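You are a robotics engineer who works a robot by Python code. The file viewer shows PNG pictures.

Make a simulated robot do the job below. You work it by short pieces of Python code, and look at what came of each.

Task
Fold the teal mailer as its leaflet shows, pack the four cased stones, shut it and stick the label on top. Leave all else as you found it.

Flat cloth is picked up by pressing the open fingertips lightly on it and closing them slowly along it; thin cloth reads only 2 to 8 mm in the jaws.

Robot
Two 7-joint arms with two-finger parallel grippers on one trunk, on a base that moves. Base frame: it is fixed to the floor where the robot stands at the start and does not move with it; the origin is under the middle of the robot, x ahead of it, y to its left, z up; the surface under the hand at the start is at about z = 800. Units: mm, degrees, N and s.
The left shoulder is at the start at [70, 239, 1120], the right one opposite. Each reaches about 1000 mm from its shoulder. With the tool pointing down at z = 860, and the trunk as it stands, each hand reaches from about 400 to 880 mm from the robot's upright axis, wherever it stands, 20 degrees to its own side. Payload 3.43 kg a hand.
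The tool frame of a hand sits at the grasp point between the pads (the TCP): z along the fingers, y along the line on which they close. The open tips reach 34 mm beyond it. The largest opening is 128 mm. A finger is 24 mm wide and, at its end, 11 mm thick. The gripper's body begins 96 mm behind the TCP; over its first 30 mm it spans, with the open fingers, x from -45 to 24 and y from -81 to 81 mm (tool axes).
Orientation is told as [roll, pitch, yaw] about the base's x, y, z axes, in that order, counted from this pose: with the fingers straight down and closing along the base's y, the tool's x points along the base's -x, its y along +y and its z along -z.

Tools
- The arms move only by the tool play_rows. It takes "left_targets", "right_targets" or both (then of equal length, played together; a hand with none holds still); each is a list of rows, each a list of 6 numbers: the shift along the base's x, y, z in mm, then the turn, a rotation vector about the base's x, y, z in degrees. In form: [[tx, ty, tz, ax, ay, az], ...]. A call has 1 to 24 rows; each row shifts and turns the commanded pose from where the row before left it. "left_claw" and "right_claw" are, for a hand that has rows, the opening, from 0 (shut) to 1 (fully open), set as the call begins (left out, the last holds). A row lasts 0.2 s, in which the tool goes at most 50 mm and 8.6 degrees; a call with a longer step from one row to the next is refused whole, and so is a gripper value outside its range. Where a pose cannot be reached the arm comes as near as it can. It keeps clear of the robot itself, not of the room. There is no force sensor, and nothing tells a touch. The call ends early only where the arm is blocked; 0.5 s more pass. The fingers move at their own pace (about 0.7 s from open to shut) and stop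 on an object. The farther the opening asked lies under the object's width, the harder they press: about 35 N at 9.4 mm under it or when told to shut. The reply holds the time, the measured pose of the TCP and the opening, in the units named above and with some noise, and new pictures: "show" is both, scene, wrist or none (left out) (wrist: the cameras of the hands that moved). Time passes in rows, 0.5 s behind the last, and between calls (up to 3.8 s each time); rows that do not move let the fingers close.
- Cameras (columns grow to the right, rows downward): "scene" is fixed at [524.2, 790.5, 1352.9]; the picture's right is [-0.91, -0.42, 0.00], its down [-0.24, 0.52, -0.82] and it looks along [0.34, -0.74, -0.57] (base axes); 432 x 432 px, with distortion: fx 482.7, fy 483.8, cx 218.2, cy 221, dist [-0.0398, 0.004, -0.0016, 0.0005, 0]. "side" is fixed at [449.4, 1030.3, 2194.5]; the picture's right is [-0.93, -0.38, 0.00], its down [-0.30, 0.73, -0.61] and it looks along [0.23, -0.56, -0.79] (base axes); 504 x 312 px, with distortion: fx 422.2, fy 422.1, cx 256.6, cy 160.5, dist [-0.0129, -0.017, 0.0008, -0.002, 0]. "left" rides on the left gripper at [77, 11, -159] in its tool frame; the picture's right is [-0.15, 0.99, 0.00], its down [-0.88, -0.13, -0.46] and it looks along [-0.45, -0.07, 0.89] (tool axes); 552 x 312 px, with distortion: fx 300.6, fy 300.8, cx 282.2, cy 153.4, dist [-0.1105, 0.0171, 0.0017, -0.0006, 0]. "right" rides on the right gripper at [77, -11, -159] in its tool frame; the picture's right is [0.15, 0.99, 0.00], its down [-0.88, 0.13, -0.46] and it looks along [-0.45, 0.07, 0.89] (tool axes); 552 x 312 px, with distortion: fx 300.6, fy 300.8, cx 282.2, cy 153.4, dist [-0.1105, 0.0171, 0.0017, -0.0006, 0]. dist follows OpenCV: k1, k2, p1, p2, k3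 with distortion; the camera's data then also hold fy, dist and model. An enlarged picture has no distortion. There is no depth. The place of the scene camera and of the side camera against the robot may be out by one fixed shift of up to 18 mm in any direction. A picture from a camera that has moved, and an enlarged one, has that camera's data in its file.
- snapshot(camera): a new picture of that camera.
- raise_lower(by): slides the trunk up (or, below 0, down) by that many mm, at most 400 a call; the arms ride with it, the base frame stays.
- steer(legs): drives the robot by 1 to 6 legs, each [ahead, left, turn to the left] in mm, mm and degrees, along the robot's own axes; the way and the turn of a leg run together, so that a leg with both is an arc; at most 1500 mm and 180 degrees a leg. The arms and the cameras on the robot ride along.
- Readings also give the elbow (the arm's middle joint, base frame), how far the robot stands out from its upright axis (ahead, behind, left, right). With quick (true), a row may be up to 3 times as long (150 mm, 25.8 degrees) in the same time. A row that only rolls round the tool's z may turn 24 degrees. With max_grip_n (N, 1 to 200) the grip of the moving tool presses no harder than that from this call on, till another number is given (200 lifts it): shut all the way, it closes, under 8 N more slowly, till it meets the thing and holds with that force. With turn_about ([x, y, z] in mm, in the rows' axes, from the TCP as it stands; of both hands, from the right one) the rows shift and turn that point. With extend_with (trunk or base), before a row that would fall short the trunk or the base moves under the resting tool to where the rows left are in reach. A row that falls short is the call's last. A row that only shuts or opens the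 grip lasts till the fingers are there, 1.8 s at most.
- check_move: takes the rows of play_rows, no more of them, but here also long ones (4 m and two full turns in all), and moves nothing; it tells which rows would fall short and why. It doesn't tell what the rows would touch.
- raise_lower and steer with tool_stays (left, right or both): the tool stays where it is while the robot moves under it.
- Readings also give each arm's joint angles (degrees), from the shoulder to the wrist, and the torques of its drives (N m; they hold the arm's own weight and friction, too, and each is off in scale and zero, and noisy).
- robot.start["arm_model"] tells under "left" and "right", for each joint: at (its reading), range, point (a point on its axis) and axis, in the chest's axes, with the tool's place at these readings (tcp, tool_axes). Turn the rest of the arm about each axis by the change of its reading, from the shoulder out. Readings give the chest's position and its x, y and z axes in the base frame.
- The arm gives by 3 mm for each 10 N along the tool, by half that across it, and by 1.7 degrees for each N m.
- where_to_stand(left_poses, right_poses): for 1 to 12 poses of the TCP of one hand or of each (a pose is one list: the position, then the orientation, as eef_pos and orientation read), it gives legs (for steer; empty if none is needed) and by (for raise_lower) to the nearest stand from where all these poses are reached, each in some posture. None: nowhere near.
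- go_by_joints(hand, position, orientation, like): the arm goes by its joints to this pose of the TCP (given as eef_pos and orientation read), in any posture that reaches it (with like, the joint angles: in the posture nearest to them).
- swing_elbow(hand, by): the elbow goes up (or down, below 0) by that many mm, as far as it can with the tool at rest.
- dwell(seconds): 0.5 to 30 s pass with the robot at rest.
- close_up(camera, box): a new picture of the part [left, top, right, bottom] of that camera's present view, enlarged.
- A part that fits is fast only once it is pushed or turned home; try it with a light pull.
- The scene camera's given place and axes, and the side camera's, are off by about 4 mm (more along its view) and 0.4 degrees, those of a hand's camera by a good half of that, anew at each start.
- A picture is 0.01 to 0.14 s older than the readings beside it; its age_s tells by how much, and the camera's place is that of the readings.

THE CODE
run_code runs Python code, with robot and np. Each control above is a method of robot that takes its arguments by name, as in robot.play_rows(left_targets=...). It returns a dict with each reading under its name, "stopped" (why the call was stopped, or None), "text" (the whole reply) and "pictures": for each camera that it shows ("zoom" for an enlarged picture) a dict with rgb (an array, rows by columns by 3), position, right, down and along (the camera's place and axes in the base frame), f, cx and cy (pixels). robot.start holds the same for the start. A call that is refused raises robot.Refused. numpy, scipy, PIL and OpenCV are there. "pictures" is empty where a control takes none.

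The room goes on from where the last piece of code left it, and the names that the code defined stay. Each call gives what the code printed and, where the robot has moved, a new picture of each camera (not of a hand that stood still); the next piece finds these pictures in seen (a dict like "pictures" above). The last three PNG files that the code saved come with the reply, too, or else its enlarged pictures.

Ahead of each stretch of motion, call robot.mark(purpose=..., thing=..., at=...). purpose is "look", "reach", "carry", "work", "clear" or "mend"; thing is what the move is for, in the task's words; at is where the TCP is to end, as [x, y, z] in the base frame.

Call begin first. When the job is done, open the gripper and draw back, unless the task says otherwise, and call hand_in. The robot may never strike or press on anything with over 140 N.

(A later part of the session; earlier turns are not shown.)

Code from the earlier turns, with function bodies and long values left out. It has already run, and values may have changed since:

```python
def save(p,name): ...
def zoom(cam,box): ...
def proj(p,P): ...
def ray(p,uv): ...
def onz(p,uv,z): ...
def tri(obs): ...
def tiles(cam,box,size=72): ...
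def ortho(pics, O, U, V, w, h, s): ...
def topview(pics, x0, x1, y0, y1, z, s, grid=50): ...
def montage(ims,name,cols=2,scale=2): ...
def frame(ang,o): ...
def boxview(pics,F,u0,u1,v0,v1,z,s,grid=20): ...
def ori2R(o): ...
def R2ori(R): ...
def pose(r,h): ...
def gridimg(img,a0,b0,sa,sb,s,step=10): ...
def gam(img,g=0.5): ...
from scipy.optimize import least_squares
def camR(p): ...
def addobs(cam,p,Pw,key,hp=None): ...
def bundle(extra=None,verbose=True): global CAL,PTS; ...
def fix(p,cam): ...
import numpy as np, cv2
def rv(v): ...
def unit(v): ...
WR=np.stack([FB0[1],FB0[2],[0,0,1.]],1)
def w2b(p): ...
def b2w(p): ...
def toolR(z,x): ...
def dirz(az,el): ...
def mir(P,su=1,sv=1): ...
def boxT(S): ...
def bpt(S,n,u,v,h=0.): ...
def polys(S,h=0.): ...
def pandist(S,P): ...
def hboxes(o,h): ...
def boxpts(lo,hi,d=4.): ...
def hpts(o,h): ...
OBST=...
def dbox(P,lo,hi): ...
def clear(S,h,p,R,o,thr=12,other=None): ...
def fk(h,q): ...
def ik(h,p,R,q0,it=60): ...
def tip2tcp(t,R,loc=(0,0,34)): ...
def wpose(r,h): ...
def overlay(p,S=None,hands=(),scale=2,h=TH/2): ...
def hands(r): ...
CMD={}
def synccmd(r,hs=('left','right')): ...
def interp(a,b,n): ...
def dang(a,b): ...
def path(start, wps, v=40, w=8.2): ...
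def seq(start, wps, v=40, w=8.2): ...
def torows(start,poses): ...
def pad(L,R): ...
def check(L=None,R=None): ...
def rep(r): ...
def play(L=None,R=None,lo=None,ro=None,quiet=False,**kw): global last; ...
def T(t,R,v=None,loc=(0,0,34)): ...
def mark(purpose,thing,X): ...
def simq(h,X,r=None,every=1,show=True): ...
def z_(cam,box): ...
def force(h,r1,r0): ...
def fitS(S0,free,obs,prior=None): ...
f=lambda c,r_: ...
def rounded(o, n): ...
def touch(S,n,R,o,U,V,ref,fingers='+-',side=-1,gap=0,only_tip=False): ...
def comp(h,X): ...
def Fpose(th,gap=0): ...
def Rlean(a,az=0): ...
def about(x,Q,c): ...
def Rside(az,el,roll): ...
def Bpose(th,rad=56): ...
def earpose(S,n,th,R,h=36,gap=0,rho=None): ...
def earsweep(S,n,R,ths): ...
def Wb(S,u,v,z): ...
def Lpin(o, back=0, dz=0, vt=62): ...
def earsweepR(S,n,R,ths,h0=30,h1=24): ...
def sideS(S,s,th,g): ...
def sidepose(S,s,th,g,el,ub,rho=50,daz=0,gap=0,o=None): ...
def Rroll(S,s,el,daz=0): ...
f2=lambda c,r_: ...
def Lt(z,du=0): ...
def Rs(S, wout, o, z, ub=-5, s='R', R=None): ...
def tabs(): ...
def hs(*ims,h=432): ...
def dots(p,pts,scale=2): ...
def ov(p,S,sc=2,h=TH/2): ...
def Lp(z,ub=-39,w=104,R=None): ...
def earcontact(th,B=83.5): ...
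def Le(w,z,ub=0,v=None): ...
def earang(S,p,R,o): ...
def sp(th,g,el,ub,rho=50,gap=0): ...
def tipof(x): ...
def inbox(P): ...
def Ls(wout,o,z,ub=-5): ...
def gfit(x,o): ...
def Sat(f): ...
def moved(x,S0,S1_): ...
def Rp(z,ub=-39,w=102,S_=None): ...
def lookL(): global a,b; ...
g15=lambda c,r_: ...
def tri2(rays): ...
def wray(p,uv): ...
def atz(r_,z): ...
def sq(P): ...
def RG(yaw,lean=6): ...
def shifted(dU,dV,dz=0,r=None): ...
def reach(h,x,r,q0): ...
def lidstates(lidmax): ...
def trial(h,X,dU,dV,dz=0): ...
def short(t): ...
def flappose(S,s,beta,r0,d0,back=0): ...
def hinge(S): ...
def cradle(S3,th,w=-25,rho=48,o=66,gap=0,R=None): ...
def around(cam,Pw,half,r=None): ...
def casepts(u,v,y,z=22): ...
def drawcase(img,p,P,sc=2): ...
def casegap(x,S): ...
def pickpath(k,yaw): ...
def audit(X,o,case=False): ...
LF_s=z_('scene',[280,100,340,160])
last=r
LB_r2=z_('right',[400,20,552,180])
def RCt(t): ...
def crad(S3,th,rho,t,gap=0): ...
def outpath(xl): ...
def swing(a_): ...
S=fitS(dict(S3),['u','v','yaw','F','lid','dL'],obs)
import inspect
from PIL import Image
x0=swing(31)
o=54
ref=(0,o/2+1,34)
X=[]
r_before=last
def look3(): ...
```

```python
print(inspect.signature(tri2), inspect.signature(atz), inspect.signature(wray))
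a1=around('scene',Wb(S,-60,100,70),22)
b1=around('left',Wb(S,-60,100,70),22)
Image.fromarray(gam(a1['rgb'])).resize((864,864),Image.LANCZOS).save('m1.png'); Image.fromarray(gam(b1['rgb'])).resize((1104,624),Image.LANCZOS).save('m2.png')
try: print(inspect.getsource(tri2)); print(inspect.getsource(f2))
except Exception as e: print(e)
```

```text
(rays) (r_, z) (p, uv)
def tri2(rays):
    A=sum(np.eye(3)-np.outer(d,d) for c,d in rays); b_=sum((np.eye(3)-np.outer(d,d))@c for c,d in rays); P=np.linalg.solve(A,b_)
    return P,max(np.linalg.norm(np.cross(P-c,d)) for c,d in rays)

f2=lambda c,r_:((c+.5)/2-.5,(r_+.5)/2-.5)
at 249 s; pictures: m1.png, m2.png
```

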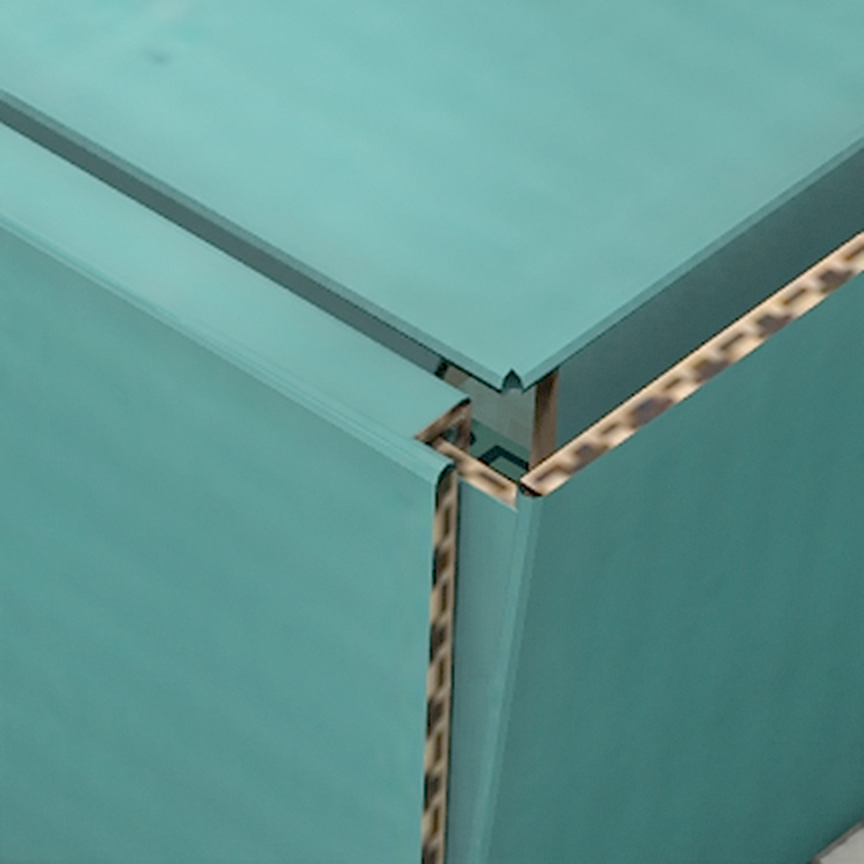

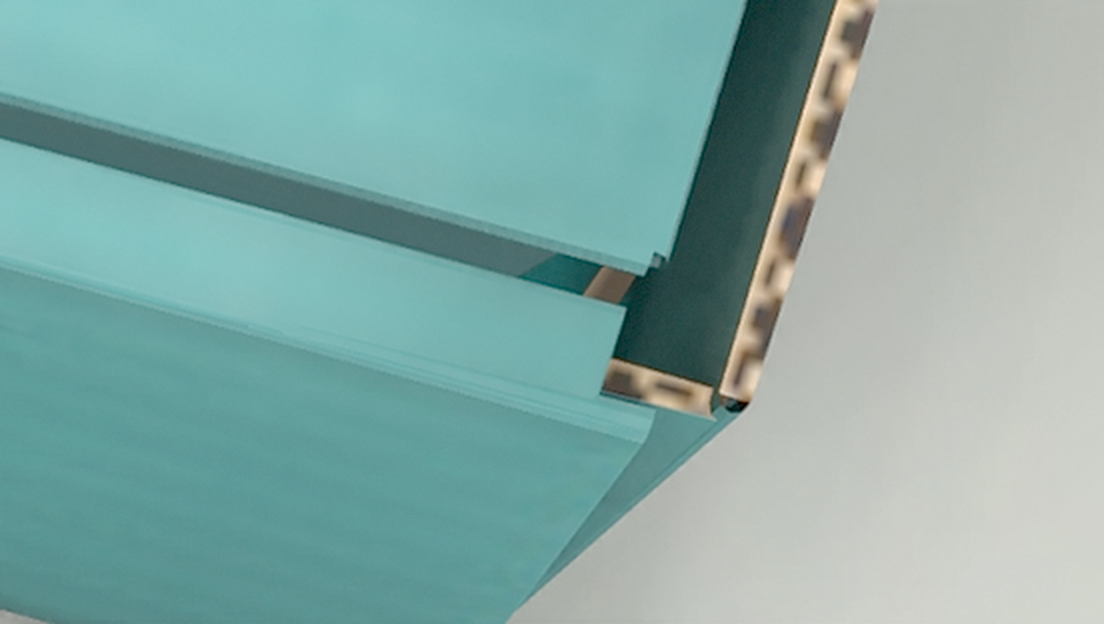

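```python
for n,(u1,u2) in dict(lid=((510,368),(655,253)),spine=((468,400),(626,309)),spine_o=((416,438),(603,394)),front=((532,485),(737,396))).items():
    P,e=tri2([wray(a1,f2(*u1)),wray(b1,f2(*u2))]); print(n,inbox(P).round(1),round(e,1))
```

```text
lid [-65.3  96.7  77.7] 0.3
spine [-64.6 100.7  76.6] 0.4
spine_o [-64.8 107.2  76.7] 0.3
front [-74.2 104.4  75.7] 0.3
at 249 s; pictures: none, as the robot has not moved
```

```python
xl=X[-1]
X2=[(xl[0]+[0,0,-3.0],xl[1])]*2
mark('work','mailer lid: press home',X2[-1])
r=play(R=comp('right',X2))
print(force('right',last,r_before))
a2=around('left',Wb(S,-60,100,70),22)
X3=[(xl[0]+[0,0,8],xl[1]),(xl[0]+[-4,-4,35],xl[1])]
mark('clear','mailer lid',X3[-1])
r=play(R=comp('right',X3))
a,b,c=look3()
b1=around('left',Wb(S,-60,100,70),22); a1=around('scene',Wb(S,-60,100,70),22)
Image.fromarray(np.vstack([gam(a2['rgb']),gam(b1['rgb'])])).resize((1104,1248),Image.LANCZOS).save('m2.png')
```

```text
left tip [ 16.7 137.7 155.3] err [ 0.5 -0.1  0.9] rot [-0.1 -0.2  0.4] open 10.1 q [119, 52, -112, 88, -56, 67, -36] elb [-348.  414.  372.]
right tip [-23.4 -89.7  77.1] err [0.9 0.2 1.5] rot [-0.1 -0.2 -0.3] open 52.3 q [112, 0, -113, 66, -55, 83, -33] elb [-200. -358.  395.]
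t 249.3 stopped None chest [-669. -146.  244.]
[0.9 1.6 1.8]
left tip [ 17.8 140.  153.7] err [ 1.6  2.2 -0.7] rot [-0.1 -0.2  0.4] open 10.1 q [119, 52, -112, 88, -56, 67, -36] elb [-346.  411.  370.]
right tip [-28.5 -93.  112.3] err [-0.2  1.  -1.3] rot [-0.2 -0.1 -0.1] open 52.9 q [115, 1, -113, 65, -53, 85, -34] elb [-212. -359.  411.]
t 250.3 stopped None chest [-671. -145.  242.]
at 250 s; pictures: scene, right, side, m1.png, m3.png, m2.png
```

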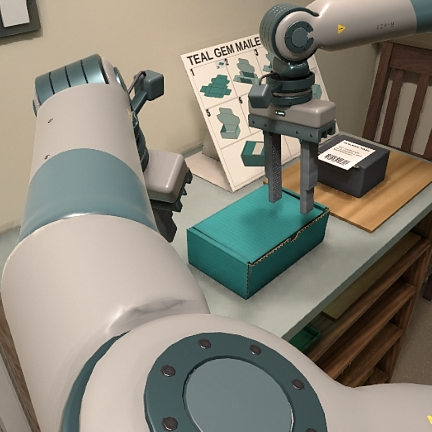

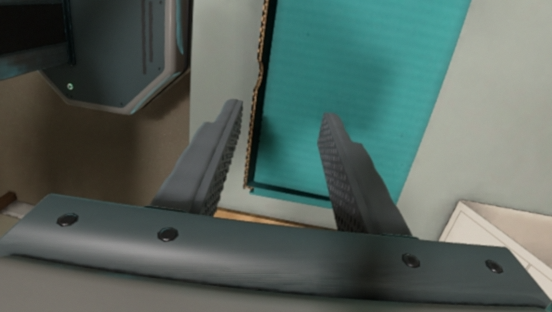

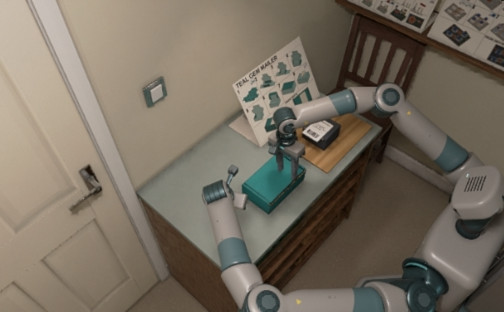

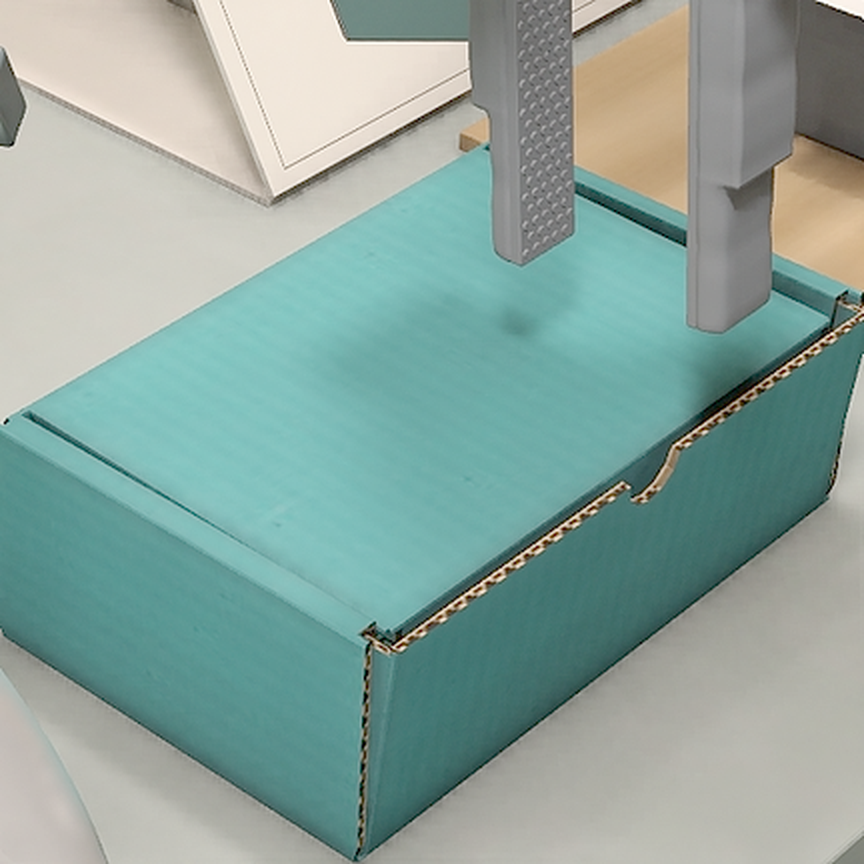

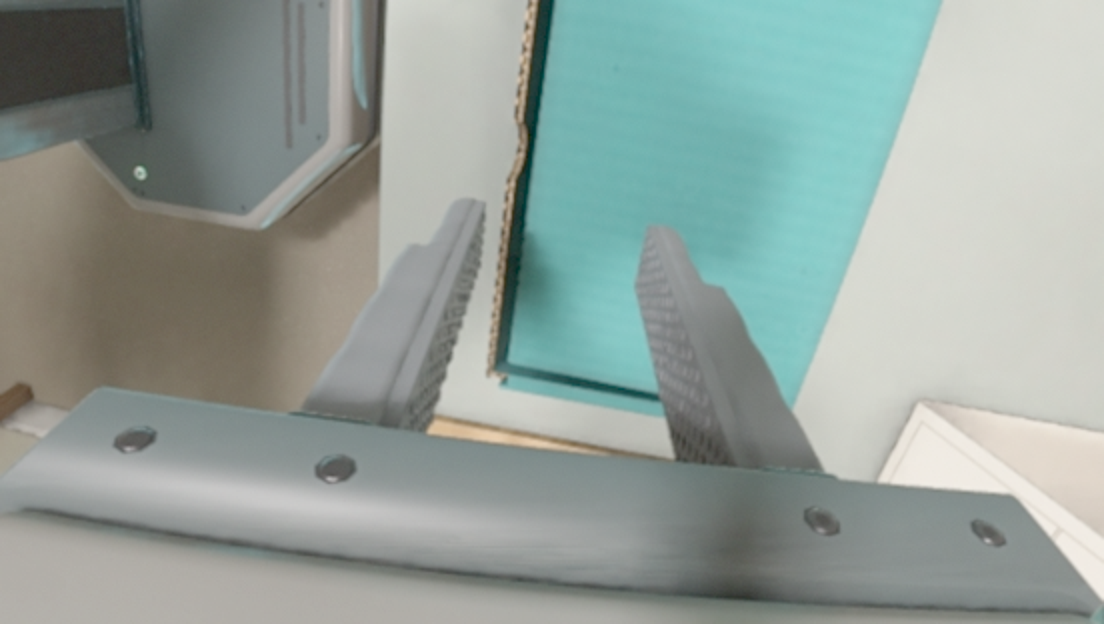

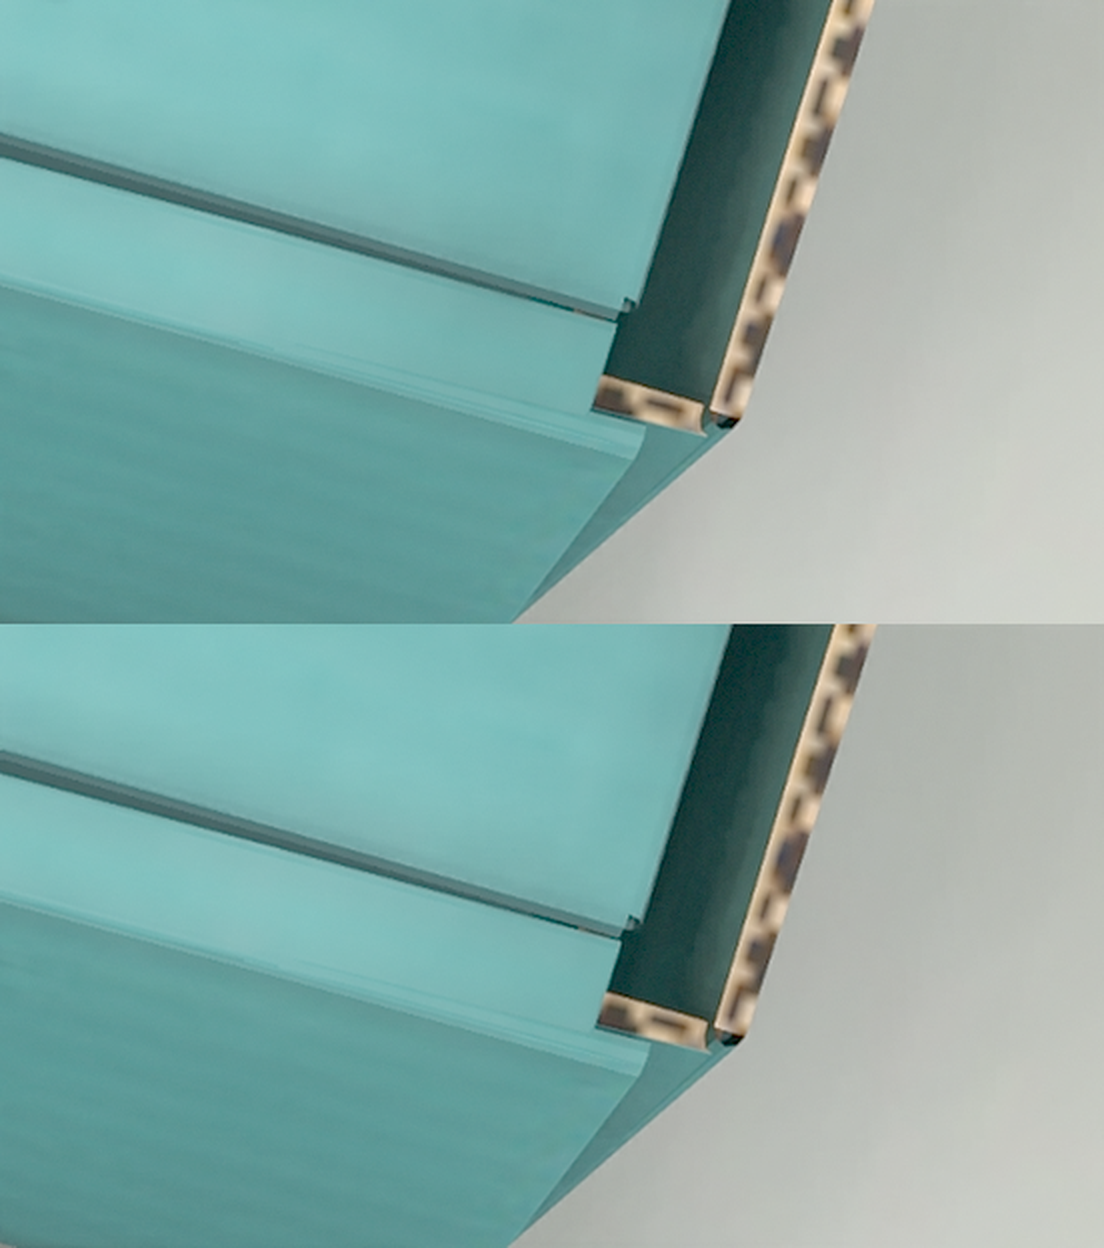

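```python
S.update(lid=90.8,tuck=88)
Image.fromarray(gam(LF_s['rgb'])).resize((1080,1080),Image.LANCZOS).save('m1.png')
ls=around('scene',np.array([35,-375,70.]),36)
Image.fromarray(gam(ls['rgb'])).resize((1080,1080),Image.LANCZOS).save('m2.png')
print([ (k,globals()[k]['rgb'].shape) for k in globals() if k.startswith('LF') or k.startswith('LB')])
Image.fromarray(gam(LB_r2['rgb'])).resize((1104,624),Image.LANCZOS).save('m3.png')
```

```text
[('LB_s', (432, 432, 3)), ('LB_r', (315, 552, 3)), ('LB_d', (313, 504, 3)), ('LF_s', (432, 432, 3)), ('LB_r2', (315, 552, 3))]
at 250 s; pictures: m1.png, m2.png, m3.png
```

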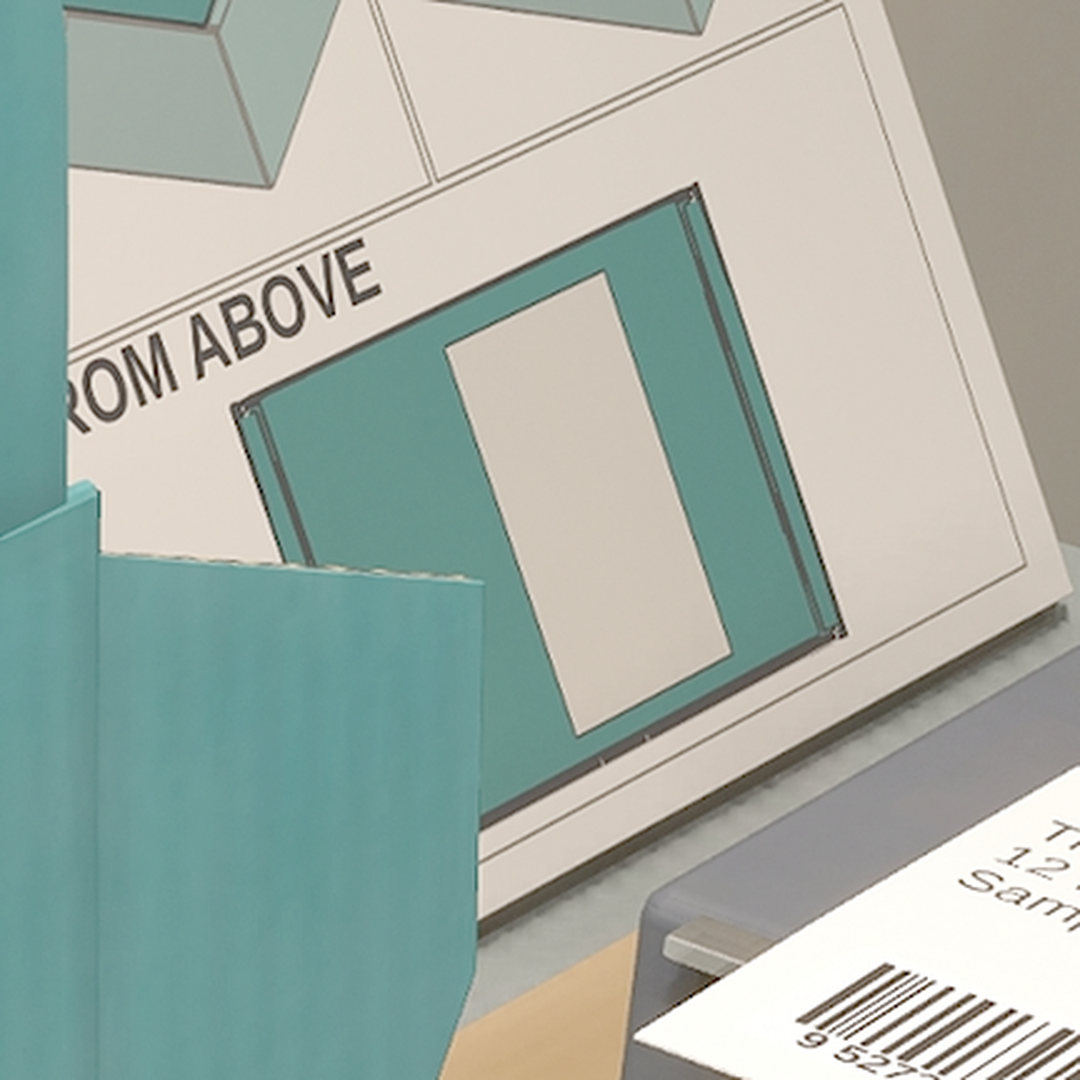

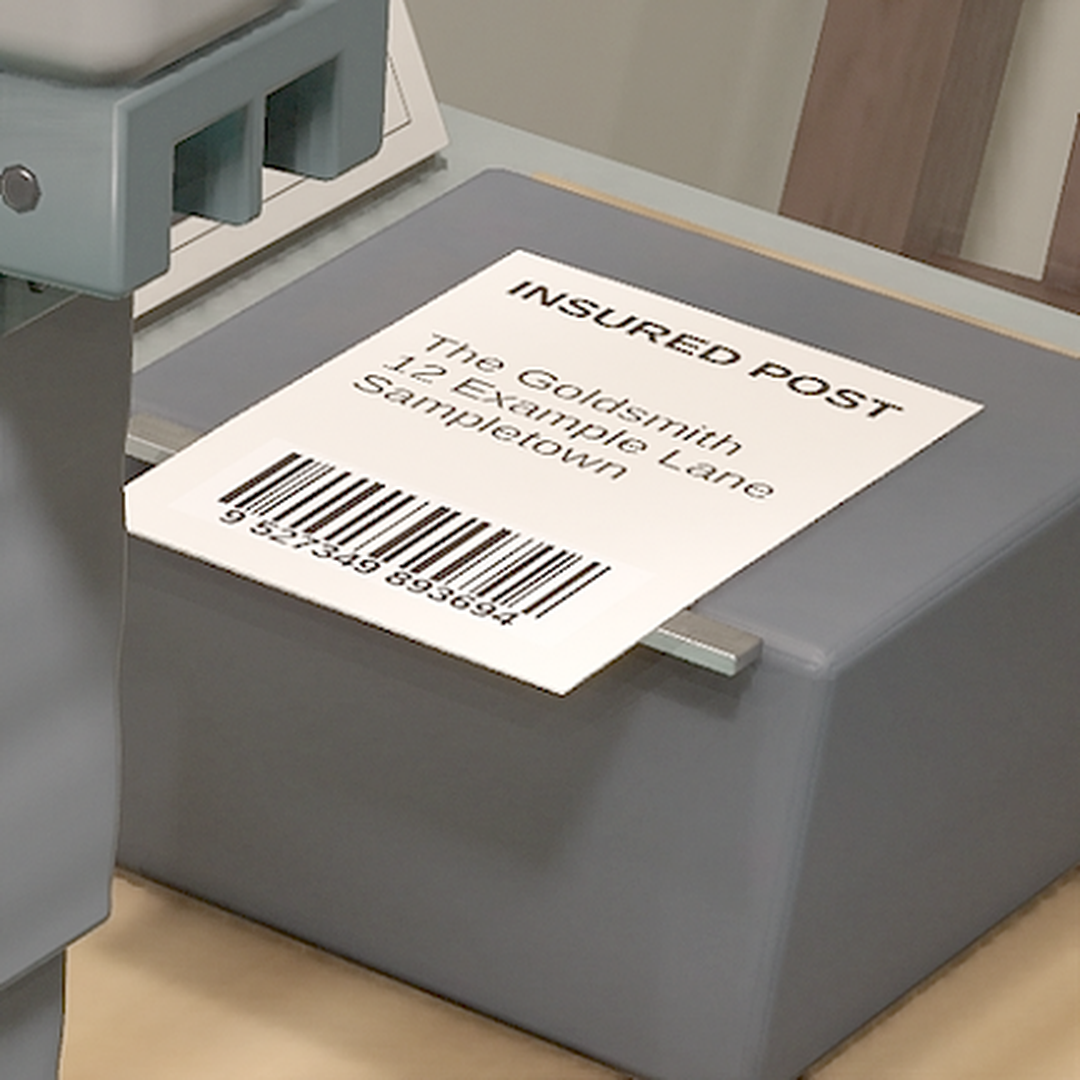

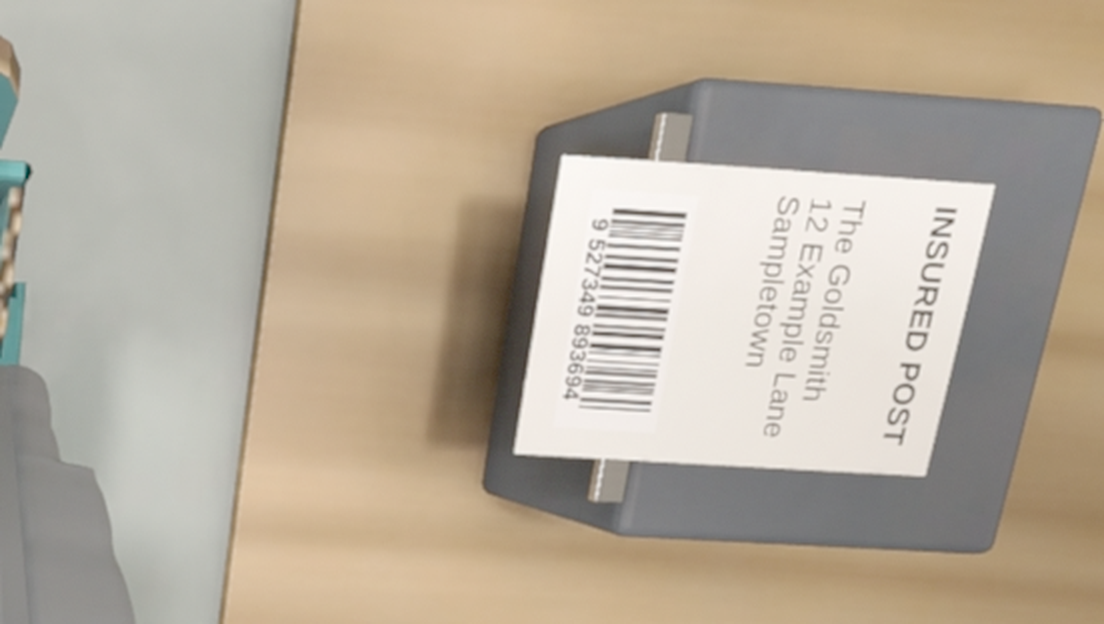

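```python
import cv2
src=np.array([(232,404),(697,183),(847,636),(625.5,750)],float)
dst=np.array([(-110,68.5),(110,68.5),(110,-68.5),(0,-67)],float)
Hh=cv2.getPerspectiveTransform(src.astype('f4'),dst.astype('f4'))
lab=np.array([(445,349),(605,271),(732,654),(579,736)],float)
q=cv2.perspectiveTransform(lab[None].astype('f4'),Hh)[0]; print(q.round(1),q.mean(0))
print(OBST)
print(last['right_joint angles'],[j['range'] for j in robot.start['arm_model']['right']['joints']] if 'joints' in robot.start['arm_model']['right'] else robot.start['arm_model']['right'].keys())
```

```text
[[-18.6  56.9]
 [ 58.3  57.2]
 [ 58.  -57.2]
 [-17.1 -57.2]] [20.12 -0.08]
{'table': ([-137, -635, -22], [410, 305, 0]), 'board': ([-98, -610, 0], [172, -267, 8]), 'disp': ([-30, -468, 0], [100, -312, 86]), 'leaf': ([192, -620, 0], [385, -192, 330])}
[115.1, 0.6, -112.8, 65.1, -52.9, 85.4, -33.6] dict_keys(['at', 'range', 'point', 'axis', 'slides', 'tcp', 'tool_axes'])
at 250 s; pictures: none, as the robot has not moved
```

```python
def RL(az,pitch=2,roll=0):
    R=rv([0,0,az])@RCt(90-pitch); return rv(R[:,2]*roll)@R
azp=-20
Rp=RL(azp); print(Rp.round(2))
tipP=np.array([21,-323.5,84.5])
d=Rp[:,2]
pre=T(tipP-d*55,Rp)
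mid=T(np.array([-55,-215,150.]),rv([0,0,-10])@RCt(45))
mid2=T(np.array([-50,-285,105.]),rv([0,0,-18])@RCt(80))
XA=path(CMD['right'],[mid,mid2,pre],v=45,w=8.2)
XB=path(pre,[T(tipP,Rp)],v=20)
print(len(XA)); check(R=XA+XB)
simq('right',XA+XB,every=2)
for x in XA+XB:
    c_=clear(S,'right',x[0],x[1],25,thr=15)
    print(tipof(x).round(0),c_)
```

```text
[[ 0.34  0.03  0.94]
 [ 0.94 -0.01 -0.34]
 [ 0.    1.   -0.03]]
12
right 15 every row is in reach
0 [ 116.    6. -109.   76.  -63.   81.  -25.] 0.0 0.0 [-214. -398.  421.]
2 [ 118.   14. -106.   96.  -81.   78.   -6.] 0.0 0.0 [-228. -455.  435.]
4 [ 120.   18. -106.  113.  -99.   80.   12.] 0.0 0.0 [-240. -490.  444.]
6 [ 122.   19. -111.  126. -116.   87.   29.] 0.0 0.0 [-246. -497.  449.]
8 [ 121.   13. -124.  133. -132.   97.   48.] 0.0 0.0 [-233. -455.  446.]
10 [ 120.    1. -141.  135. -140.  108.   69.] 0.0 0.0 [-220. -372.  431.]
12 [ 113.    2. -147.  128. -148.  113.   70.] 0.8 0.1 [-200. -379.  385.]
14 [ 112.    6. -146.  123. -154.  110.   63.] 0.0 0.0 [-198. -413.  377.]
[ -32. -112.  118.] []
[ -36. -131.  122.] []
[ -40. -149.  127.] []
[ -44. -168.  133.] []
[ -48. -187.  140.] []
[ -53. -206.  146.] []
[ -54. -223.  145.] []
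[ -52. -239.  134.] []
[ -51. -254.  124.] []
[ -50. -270.  114.] []
[ -49. -286.  104.] []
[ -31. -305.   86.] [('tip+', 'disp', 13.2), ('tip-', 'disp', 3.6)]
[ -13. -311.   86.] [('tip+', 'disp', 12.3), ('tip-', 'disp', -10.1)]
[   4. -317.   85.] [('tip+', 'disp', 11.6), ('tip-', 'disp', -16.3), ('fin-', 'disp', 14.9)]
[  21. -324.   84.] [('tip+', 'disp', 11.0), ('fin+', 'disp', 12.7), ('tip-', 'disp', -22.5), ('fin-', 'disp', -2.4), ('body', 'board', 7.4)]
at 250 s; pictures: scene, side
```

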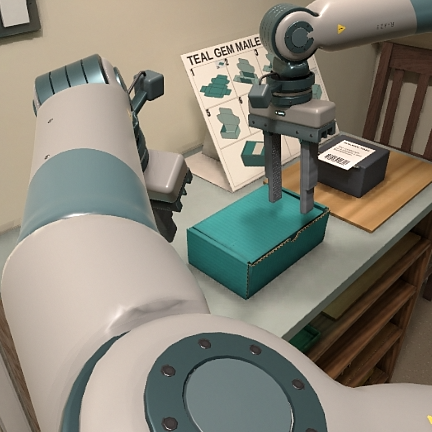

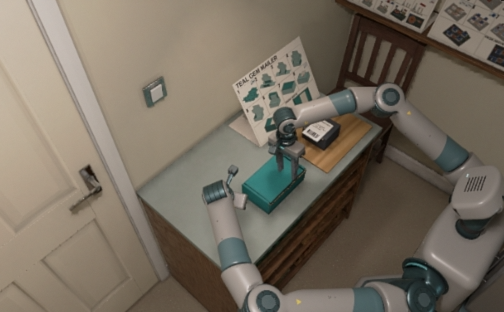

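```python
print(np.array(robot.start['arm_model']['right']['range']))
xg=T(tipP,Rp)
Rpl=RL(69.3,3.5,0)
# roll: far (+U) side down
for s in (9.6,-9.6):
    R_=RL(69.3,3.5,s); print(s,(-R_[:,0]).round(2))
Rpl=RL(69.3,3.5,9.6)
up=T(tipP+[0,25,35],Rp)
m1=T(np.array([-10,-215,135.]),RL(20,3,3))
ab=T(Wb(S,-48,-32,120),Rpl)
pl=T(Wb(S,-48,-32,94),Rpl)
XC=path(xg,[up,m1,ab,pl],v=45,w=8.2)
XX=XA+XB+XC
simq('right',XX,every=1)
print(short(trial('right',[mid,mid2,pre,xg,up,m1,ab,pl],0,0)))
for x in XC:
    c_=clear(S,'right',x[0],x[1],2,thr=15)
    print(tipof(x).round(0),c_)
```

```text
[[ -66.  170.]
 [ -23.  147.]
 [-147.  147.]
 [   2.  144.]
 [-164.  164.]
 [-115.  115.]
 [-172.  172.]]
9.6 [ 0.92 -0.36 -0.17]
-9.6 [ 0.93 -0.34  0.17]
0 [ 116.    6. -109.   76.  -63.   81.  -25.] 0.0 0.0 [-214. -398.  421.]
1 [ 117.   10. -107.   87.  -72.   79.  -15.] 0.0 0.0 [-221. -429.  429.]
2 [ 118.   14. -106.   96.  -81.   78.   -6.] 0.0 0.0 [-228. -455.  435.]
3 [ 119.   16. -106.  105.  -90.   78.    3.] 0.0 0.0 [-234. -475.  440.]
4 [ 120.   18. -106.  113.  -99.   80.   12.] 0.0 0.0 [-240. -490.  444.]
5 [ 121.   20. -108.  120. -107.   83.   21.] 0.0 0.0 [-246. -499.  448.]
6 [ 122.   19. -111.  126. -116.   87.   29.] 0.0 0.0 [-246. -497.  449.]
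7 [ 121.   17. -117.  130. -124.   92.   38.] 0.0 0.0 [-240. -481.  447.]
8 [ 121.   13. -124.  133. -132.   97.   48.] 0.0 0.0 [-233. -455.  446.]
9 [ 121.    8. -132.  135. -137.  102.   59.] 0.0 0.0 [-227. -417.  443.]
10 [ 120.    1. -141.  135. -140.  108.   69.] 0.0 0.0 [-220. -372.  431.]
11 [ 114.   -1. -147.  130. -145.  115.   73.] 1.6 0.2 [-202. -360.  389.]
12 [ 113.    2. -147.  128. -148.  113.   70.] 0.8 0.1 [-200. -379.  385.]
13 [ 113.    4. -147.  125. -151.  111.   67.] 0.1 0.0 [-199. -395.  382.]
14 [ 112.    6. -146.  123. -154.  110.   63.] 0.0 0.0 [-198. -413.  377.]
15 [ 116.    4. -143.  123. -149.  108.   62.] 0.0 0.0 [-209. -397.  407.]
16 [ 117.    7. -144.  127. -157.  106.   60.] 0.0 0.0 [-211. -415.  411.]
17 [ 119.    7. -146.  131. -164.  102.   61.] 3.0 0.7 [-217. -423.  423.]
18 [ 121.    7. -147.  133. -164.   98.   65.] 8.0 6.2 [-226. -419.  441.]
19 [ 122.    9. -147.  136. -164.   95.   64.] 31.7 14.1 [-230. -437.  446.]
20 [ 121.   17. -147.  139. -164.   90.   57.] 93.1 25.5 [-235. -492.  432.]
21 [ 103.   38. -123.  140. -164.   76.   28.] 130.1 32.5 [-256. -628.  303.]
22 [  46.   38.  -53.  131. -164.   51.  -34.] 27.1 8.5 [-335. -628.   13.]
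23 [  37.   30.  -37.  128. -152.   46.  -59.] 0.0 0.0 [-356. -584.  -46.]
24 [  37.   30.  -35.  123. -137.   42.  -72.] 0.0 0.0 [-353. -580.  -45.]
25 [  41.   32.  -39.  119. -122.   36.  -81.] 0.0 0.0 [-340. -594.  -24.]
26 [  47.   34.  -46.  113. -103.   30.  -95.] 0.0 0.0 [-322. -608.    8.]
27 [  47.   34.  -49.  109.  -91.   28. -107.] 0.0 0.0 [-324. -608.    6.]
('6, 7, 8 ', 'joint 3, 5 at its end (1 is at the shoulder)', '41.0')
[  21. -298.  120.] []
[  16. -282.  122.] []
[  11. -266.  125.] []
[   5. -249.  128.] []
[  -2. -233.  132.] []
[  -9. -217.  135.] []
[ -11. -198.  133.] []
[ -13. -180.  130.] []
[ -16. -162.  128.] []
[ -19. -145.  125.] []
[ -22. -128.  123.] []
[ -26. -111.  121.] []
[ -27. -105.   94.] [('tip-', 'F', 10.6), ('tip-', 'lid', 5.9), ('tip-', 'tuck', 10.2), ('fin-', 'F', 4.4), ('fin-', 'lid', 3.2), ('fin-', 'tuck', 4.2), ('fin-', 'eFR', 5.2), ('fin-', 'dR', 7.6), ('fin-', 'oR', 2.0), ('fin-', 'sR', 2.0), ('fin-', 'iR', 2.0)]
at 250 s; pictures: scene, side
```

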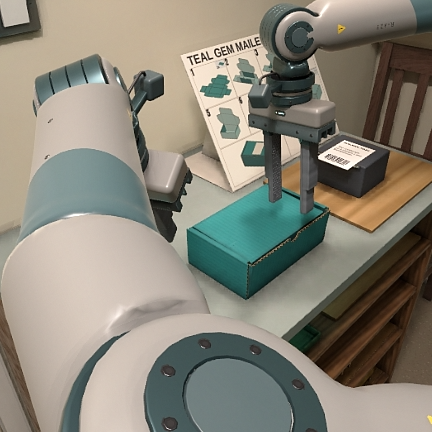

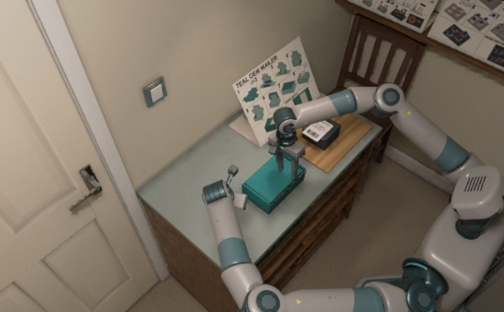

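```python
from scipy.spatial.transform import Rotation as Ro
RNG=np.array(robot.start['arm_model']['right']['range'],float)
def chestT(r): return np.array(r['chest position'] if 'chest position' in r else r['chest']),np.array(r['chest axes'])
print([k for k in last.keys()])
P,Q,ax_,pt=fk('right',last['right_joint angles']); print(P,Q,pt)
```

```text
['stopped', 'text', 'clock', 'left_eef_pos', 'left_orientation', 'left_opening', 'left_joint angles', 'left_joint torques', 'left_elbow', 'right_eef_pos', 'right_orientation', 'right_opening', 'right_joint angles', 'right_joint torques', 'right_elbow', "right joints allow a turn about the tool's z of", 'trunk travel left (down, up)', 'robot x, y, heading', 'stands out', 'chest position', 'chest axes', 'pictures']
[641.82  51.62 -89.84] [[-0.    1.   -0.09]
 [ 1.    0.   -0.  ]
 [-0.   -0.09 -1.  ]] [[  65.5  -164.3     0.5 ]
 [  65.51 -240.4     0.4 ]
 [ 181.67 -241.83   55.46]
 [ 458.35 -215.05  172.44]
 [ 540.82 -138.44  175.58]
 [ 664.15   51.93  145.1 ]
 [ 658.92   51.81   90.35]]
at 250 s; pictures: none, as the robot has not moved
```

```python
cpos=np.array(last['chest position']); Cax=np.array(last['chest axes'])
def toC(x,sh=(0,0,0)): return Cax@(w2b(x[0]-np.array(sh,float))-cpos), Cax@WR@x[1]
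def fromC(P,sh=(0,0,0)): return b2w(Cax.T@P+cpos)+np.array(sh,float)
pc,Rc=toC(CMD['right']); print(pc.round(1),(Rc-Q).round(2).ravel(), last['trunk travel left (down, up)'])
def swv(pt):
    s=pt[1]; w=pt[5]; e=pt[3]; n=(w-s)/np.linalg.norm(w-s); d=(e-s)-n*((e-s)@n)
    upv=np.array([0,0,1.])-n*n[2]; upv/=np.linalg.norm(upv); out=np.cross(n,upv)
    return np.degrees(np.arctan2(d@out,d@upv))
def ikS(h,pc,Rc,sw,q0):
    def res(q):
        P,Q,a_,pt=fk(h,q); return np.r_[(P-pc),Ro.from_matrix(Q@Rc.T).as_rotvec()*300,((swv(pt)-sw+180)%360-180)*2]
    s=least_squares(res,q0,max_nfev=60); return s.x,np.linalg.norm(s.fun)
q0=np.array(last['right_joint angles']); print('swivel now',swv(pt))
def scan(x,sh=(0,0,0),qs=None,sws=range(0,181,15)):
    pc,Rc=toC(x,sh); q=np.array(qs,float); out=[]
    for sw in sws:
        q,e=ikS('right',pc,Rc,sw,q); m=np.minimum(q-RNG[:,0],RNG[:,1]-q)
        out.append((sw,q.copy(),e,m.min(),int(m.argmin())+1,fromC(fk('right',q)[3][3],sh)))
    return out
for nm,x,qs in (('pre',pre,[114,-1,-147,130,-145,115,73]),('pick',xg,[112,6,-146,123,-154,110,63]),('place',pl,[120,20,-140,110,-200,60,30])):
    print(nm)
    for sw,q,e,m,j,el in scan(x,qs=qs): print(' ',sw,q.round(0),round(e,1),round(m),j,el.round(0))
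```

```text
[646.4  50.7 -91.4] [-0.   -0.   -0.01 -0.    0.01  0.    0.   -0.01  0.  ] [-523.0, 417.0]
swivel now 58.73474970621266
pre
  0 [ 124.  -24. -165.  130. -132.   94.   97.] 0.0 -18 3 [-266. -203.  433.]
  15 [ 120.  -13. -157.  130. -137.  105.   86.] 0.0 -10 3 [-230. -278.  423.]
  30 [ 114.   -2. -148.  130. -144.  114.   75.] 0.0 -1 3 [-204. -352.  393.]
  45 [ 107.    7. -139.  130. -154.  122.   60.] 0.0 -7 6 [-190. -419.  346.]
  60 [  98.   16. -128.  130. -167.  126.   44.] 0.0 -11 6 [-187. -476.  284.]
  75 [  88.   22. -115.  130. -181.  128.   25.] 0.0 -17 5 [-198. -518.  213.]
  90 [  75.   26. -101.  130. -195.  126.    7.] 0.0 -31 5 [-220. -542.  136.]
  105 [  62.   26.  -86.  130. -208.  120.   -9.] 0.0 -44 5 [-252. -547.   59.]
  120 [  49.   24.  -72.  130. -217.  113.  -23.] 0.0 -53 5 [-293. -533.  -13.]
  135 [  38.   19.  -58.  130. -224.  103.  -34.] 0.0 -60 5 [-339. -499.  -75.]
  150 [  28.   12.  -46.  130. -229.   92.  -44.] 0.0 -65 5 [-387. -450. -122.]
  165 [  20.    3.  -36.  130. -232.   81.  -54.] 0.0 -68 5 [-434. -387. -152.]
  180 [  14.   -7.  -27.  130. -233.   69.  -63.] 0.0 -69 5 [-477. -316. -162.]
pick
  0 [ 123.  -19. -168.  123. -138.   90.   92.] 0.0 -21 3 [-249. -238.  432.]
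  15 [ 119.   -8. -159.  123. -143.   99.   81.] 0.0 -12 3 [-221. -314.  422.]
  30 [ 114.    2. -150.  123. -150.  107.   68.] 0.0 -3 3 [-203. -387.  392.]
  45 [ 108.   12. -140.  123. -160.  113.   55.] 0.0 2 6 [-194. -453.  346.]
  60 [  99.   20. -128.  123. -171.  117.   39.] 0.0 -7 5 [-195. -507.  286.]
  75 [  88.   26. -114.  123. -183.  118.   23.] 0.0 -19 5 [-208. -546.  215.]
  90 [  75.   29.  -99.  123. -194.  115.    8.] 0.0 -30 5 [-229. -566.  140.]
  105 [  62.   29.  -83.  123. -205.  111.   -7.] 0.0 -41 5 [-259. -567.   64.]
  120 [  49.   26.  -67.  123. -213.  104.  -20.] 0.0 -49 5 [-295. -548.   -6.]
  135 [  39.   21.  -53.  123. -220.   95.  -32.] 0.0 -56 5 [-334. -511.  -66.]
  150 [  30.   13.  -41.  123. -224.   86.  -42.] 0.0 -60 5 [-375. -458. -113.]
  165 [  23.    3.  -31.  123. -227.   75.  -53.] 0.0 -63 5 [-413. -393. -142.]
  180 [  18.   -7.  -21.  123. -228.   65.  -63.] 0.0 -64 5 [-447. -320. -152.]
place
  0 [ 121.   -3. -178.  109. -247.   82.  110.] 0.0 -83 5 [-221. -362.  434.]
  15 [ 120.    8. -168.  109. -253.   69.  105.] 0.0 -89 5 [-219. -436.  425.]
  30 [ 116.   18. -157.  109. -258.   56.  102.] 0.0 -94 5 [-223. -506.  397.]
  45 [ 110.   27. -144.  109. -262.   43.   98.] 0.0 -98 5 [-231. -566.  353.]
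  60 [ 102.   35. -129.  109. -267.   30.   96.] 0.0 -103 5 [-244. -612.  296.]
  75 [  90.   41. -111.  109. -275.   17.   97.] 0.0 -111 5 [-261. -642.  230.]
  90 [  76.   43.  -91.  109. -312.    4.  127.] 0.0 -148 5 [-280. -653.  158.]
  105 [  61.   41.  -71.  109. -259.  -11.   68.] 0.0 -95 5 [-300. -644.   87.]
  120 [  49.   36.  -53.  109. -270.  -24.   73.] 0.0 -106 5 [-319. -617.   20.]
  135 [  40.   29.  -38.  109. -276.  -38.   71.] 0.0 -112 5 [-338. -572.  -37.]
  150 [  34.   19.  -25.  109. -280.  -51.   69.] 0.0 -116 5 [-353. -514.  -81.]
  165 [  30.    9.  -13.  109. -285.  -64.   65.] 0.0 -121 5 [-365. -446. -108.]
  180 [  29.   -2.   -3.  109. -291.  -77.   61.] 0.0 -127 5 [-372. -372. -118.]
at 250 s; pictures: none, as the robot has not moved
```

```python
def mk(azp,pm=3):
    Rp=RL(azp); d=Rp[:,2]
    Rpl=RL(azp+89.3,3.5,9.6)
    return [T(np.array([-55,-215,150.]),rv([0,0,azp/2])@RCt(45)),T(np.array([-50,-285,105.]),rv([0,0,azp])@RCt(80)),T(tipP-d*55,Rp),T(tipP,Rp),T(tipP+[0,25,35],Rp),
       T(np.array([-10,-230,150.]),RL(azp+30,pm,3)),T(np.array([-20,-160,150.]),RL(azp+65,pm,6)),T(Wb(S,-48,-32,120),Rpl),T(Wb(S,-48,-32,94),Rpl)]
for azp_ in (-20,-5):
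  for pm in (3,25):
    for dU,dV,dz in [(0,0,0),(0,0,-150),(0,0,-250),(-150,0,0),(-150,0,-150),(0,150,0),(-150,150,0),(0,-150,0)]:
        print(azp_,pm,(dU,dV,dz),short(trial('right',mk(azp_,pm),dU,dV,dz)))
```

```text
-20 3 (0, 0, 0) ('6, 7, 8, 9 ', 'joint 3, 5 at its end (1 is at the shoulder)', '23.0')
-20 3 (0, 0, -150) ('7 ', 'joint 5 at its end (1 is at the shoulder)', '48.0')
-20 3 (0, 0, -250) ok
-20 3 (-150, 0, 0) ('6, 7, 8, 9 ', 'joint 3, 5 at its end (1 is at the shoulder)', '31.0')
-20 3 (-150, 0, -150) ('6, 7 ', 'joint 3, 5 at its end (1 is at the shoulder)', '6.0')
-20 3 (0, 150, 0) ('3, 4, 5, 6, 7, 8, 9 ', 'joint 3, 4, 5 at its end (1 is at the shoulder)', '32.0')
-20 3 (-150, 150, 0) ('3, 4, 5, 6, 7, 8, 9 ', 'joint 3, 5 at its end (1 is at the shoulder)', '25.0')
-20 3 (0, -150, 0) ('7, 8, 9 ', 'joint 3, 5 at its end (1 is at the shoulder)', '40.0')
-20 25 (0, 0, 0) ok
-20 25 (0, 0, -150) ok
-20 25 (0, 0, -250) ok
-20 25 (-150, 0, 0) ok
-20 25 (-150, 0, -150) ok
-20 25 (0, 150, 0) ('3, 4, 5, 6, 7, 8, 9 ', 'joint 3, 4, 5 at its end (1 is at the shoulder)', '32.0')
-20 25 (-150, 150, 0) ('3, 4, 5, 6 ', 'joint 3, 5 at its end (1 is at the shoulder)', '25.0')
-20 25 (0, -150, 0) ok
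-5 3 (0, 0, 0) ('3, 4, 5, 6, 7, 8, 9 ', 'joint 3, 5 at its end (1 is at the shoulder)', '30.0')
-5 3 (0, 0, -150) ('6, 7, 8 ', 'joint 3, 5 at its end (1 is at the shoulder)', '47.0')
-5 3 (0, 0, -250) ok
-5 3 (-150, 0, 0) ('3, 4, 5, 6, 7, 8, 9 ', 'joint 3, 5 at its end (1 is at the shoulder)', '40.0')
-5 3 (-150, 0, -150) ('6, 7, 8, 9 ', 'joint 3, 5 at its end (1 is at the shoulder)', '58.0')
-5 3 (0, 150, 0) ('2, 3, 4, 5, 6, 7 ', 'joint 4 at its end (1 is at the shoulder)', '43.0')
-5 3 (-150, 150, 0) ('2, 3, 4, 5, 6, 7 ', 'joint 5 at its end (1 is at the shoulder)', '25.0')
-5 3 (0, -150, 0) ('6, 7, 8, 9 ', 'joint 3, 5 at its end (1 is at the shoulder)', '26.0')
-5 25 (0, 0, 0) ('3, 4, 5, 6, 7, 8, 9 ', 'joint 3, 5 at its end (1 is at the shoulder)', '30.0')
-5 25 (0, 0, -150) ok
-5 25 (0, 0, -250) ok
-5 25 (-150, 0, 0) ('3, 4, 5, 6, 7 ', 'joint 3, 5 at its end (1 is at the shoulder)', '40.0')
-5 25 (-150, 0, -150) ok
-5 25 (0, 150, 0) ('2, 3, 4, 5, 6 ', 'joint 4 at its end (1 is at the shoulder)', '43.0')
-5 25 (-150, 150, 0) ('2, 3, 4, 5, 6 ', 'joint 5 at its end (1 is at the shoulder)', '25.0')
-5 25 (0, -150, 0) ok
at 250 s; pictures: scene, side
```

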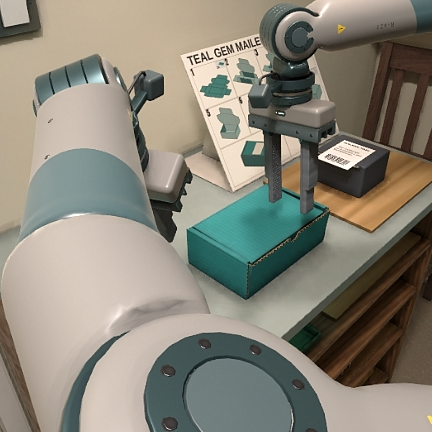

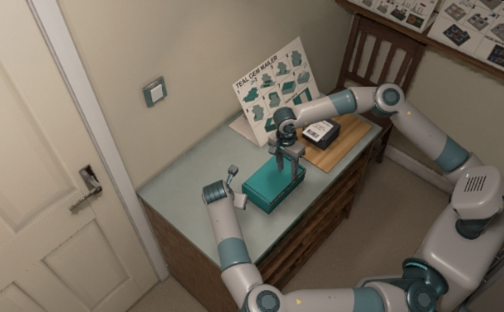

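```python
for pm in (25,35):
    W_=mk(-22,pm)
    XX=path(CMD['right'],W_,v=45,w=8.2)
    print(pm,short(trial('right',W_,0,0))); simq('right',XX,every=1)
sd=fix(robot.snapshot(camera='side')['pictures']['side'],'side')
zs=z_('side',[300,0,504,200])
Image.fromarray(gam(zs['rgb'])).resize((1008,int(1008*zs['rgb'].shape[0]/zs['rgb'].shape[1])),Image.LANCZOS).save('m1.png')
print(b2w(np.array([0,0,0.])))
```

```text
25 ok
0 [ 116.    6. -109.   76.  -63.   82.  -25.] 0.0 0.0 [-214. -397.  420.]
1 [ 117.   10. -107.   87.  -72.   79.  -15.] 0.0 0.0 [-220. -428.  429.]
2 [ 118.   13. -106.   96.  -81.   78.   -6.] 0.0 0.0 [-227. -453.  435.]
3 [ 119.   16. -106.  105.  -90.   78.    3.] 0.0 0.0 [-234. -472.  440.]
4 [ 120.   18. -106.  112.  -98.   80.   12.] 0.0 0.0 [-240. -486.  444.]
5 [ 121.   19. -108.  119. -106.   83.   21.] 0.0 0.0 [-245. -495.  449.]
6 [ 122.   19. -111.  125. -114.   87.   30.] 0.0 0.0 [-246. -492.  452.]
7 [ 122.   16. -116.  129. -122.   91.   39.] 0.0 0.0 [-241. -473.  452.]
8 [ 122.   12. -123.  132. -128.   96.   49.] 0.0 0.0 [-235. -445.  453.]
9 [ 122.    6. -131.  133. -132.  101.   59.] 0.0 0.0 [-230. -406.  451.]
10 [ 121.   -0. -139.  132. -134.  106.   69.] 0.0 0.0 [-224. -361.  440.]
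11 [ 116.   -4. -147.  129. -139.  112.   75.] 0.0 0.0 [-210. -341.  405.]
12 [ 113.    2. -147.  124. -147.  111.   68.] 0.0 0.0 [-200. -382.  385.]
13 [ 114.    4. -145.  122. -148.  109.   64.] 0.0 0.0 [-204. -393.  395.]
14 [ 117.    6. -141.  125. -148.  106.   59.] 0.0 0.0 [-213. -406.  416.]
15 [ 118.   11. -136.  128. -152.  100.   52.] 0.0 0.0 [-220. -447.  423.]
16 [ 118.   18. -130.  131. -154.   95.   43.] 0.0 0.0 [-228. -495.  417.]
17 [ 116.   25. -122.  133. -154.   88.   32.] 0.0 0.0 [-237. -542.  399.]
18 [ 113.   31. -113.  133. -150.   81.   22.] 0.0 0.0 [-247. -580.  378.]
19 [ 107.   36. -106.  133. -151.   75.   12.] 0.0 0.0 [-252. -609.  340.]
20 [ 100.   39.  -98.  132. -151.   68.    1.] 0.0 0.0 [-258. -631.  300.]
21 [  94.   42.  -90.  130. -147.   60.  -10.] 0.0 0.0 [-264. -646.  264.]
22 [  89.   43.  -84.  128. -142.   53.  -22.] 0.0 0.0 [-270. -654.  238.]
23 [  81.   44.  -78.  125. -139.   45.  -31.] 0.0 0.0 [-276. -658.  198.]
24 [  71.   43.  -71.  123. -137.   37.  -42.] 0.0 0.0 [-286. -657.  147.]
25 [  65.   42.  -67.  119. -130.   27.  -54.] 0.0 0.0 [-295. -652.  112.]
26 [  65.   42.  -72.  114. -118.   14.  -69.] 0.0 0.0 [-295. -651.  110.]
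27 [  69.   43.  -82.  111. -108.    3.  -80.] 0.0 0.0 [-290. -652.  124.]
35 ok
0 [ 116.    6. -109.   76.  -63.   81.  -25.] 0.0 0.0 [-215. -398.  421.]
1 [ 117.   10. -107.   87.  -72.   79.  -15.] 0.0 0.0 [-221. -429.  430.]
2 [ 118.   13. -106.   97.  -81.   78.   -5.] 0.0 0.0 [-228. -454.  436.]
3 [ 119.   16. -106.  105.  -90.   78.    4.] 0.0 0.0 [-234. -474.  441.]
4 [ 120.   18. -107.  113.  -99.   81.   13.] 0.0 0.0 [-240. -488.  445.]
5 [ 121.   19. -108.  120. -107.   84.   22.] 0.0 0.0 [-246. -496.  450.]
6 [ 122.   18. -112.  126. -115.   88.   31.] 0.0 0.0 [-245. -490.  452.]
7 [ 122.   15. -118.  130. -123.   92.   41.] 0.0 0.0 [-240. -469.  452.]
8 [ 122.   11. -125.  132. -129.   97.   51.] 0.0 0.0 [-234. -437.  453.]
9 [ 122.    5. -133.  133. -133.  102.   61.] 0.0 0.0 [-229. -396.  449.]
10 [ 120.   -2. -141.  132. -134.  108.   72.] 0.0 0.0 [-222. -352.  434.]
11 [ 114.   -2. -147.  128. -142.  114.   74.] 1.0 0.1 [-203. -351.  391.]
12 [ 112.    4. -146.  123. -149.  110.   66.] 0.0 0.0 [-198. -396.  381.]
13 [ 116.    3. -143.  122. -147.  108.   63.] 0.0 0.0 [-207. -389.  405.]
14 [ 118.    8. -139.  126. -148.  103.   56.] 0.0 0.0 [-216. -421.  421.]
15 [ 118.   14. -133.  128. -150.   98.   47.] 0.0 0.0 [-224. -466.  423.]
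16 [ 117.   21. -125.  130. -149.   91.   37.] 0.0 0.0 [-233. -512.  415.]
17 [ 116.   27. -117.  130. -144.   85.   27.] 0.0 0.0 [-242. -550.  401.]
18 [ 114.   31. -110.  129. -138.   79.   17.] 0.0 0.0 [-250. -578.  389.]
19 [ 112.   34. -105.  128. -134.   73.    7.] 0.0 0.0 [-255. -599.  372.]
20 [ 108.   37. -100.  128. -134.   67.   -2.] 0.0 0.0 [-258. -616.  346.]
21 [ 104.   39.  -96.  126. -131.   61.  -12.] 0.0 0.0 [-261. -628.  325.]
22 [ 101.   40.  -93.  124. -127.   54.  -23.] 0.0 0.0 [-263. -636.  308.]
23 [  97.   41.  -90.  122. -125.   48.  -31.] 0.0 0.0 [-265. -644.  282.]
24 [  88.   43.  -84.  122. -129.   41.  -35.] 0.0 0.0 [-270. -654.  234.]
25 [  79.   44.  -78.  121. -131.   33.  -43.] 0.0 0.0 [-278. -658.  183.]
26 [  71.   43.  -73.  118. -128.   25.  -53.] 0.0 0.0 [-287. -656.  141.]
27 [  68.   43.  -75.  114. -119.   13.  -66.] 0.0 0.0 [-291. -654.  125.]
28 [  69.   43.  -83.  111. -111.    2.  -76.] 0.0 0.0 [-289. -652.  126.]
[-650.23 -447.15 -800.  ]
at 250 s; pictures: scene, side, m1.png
```

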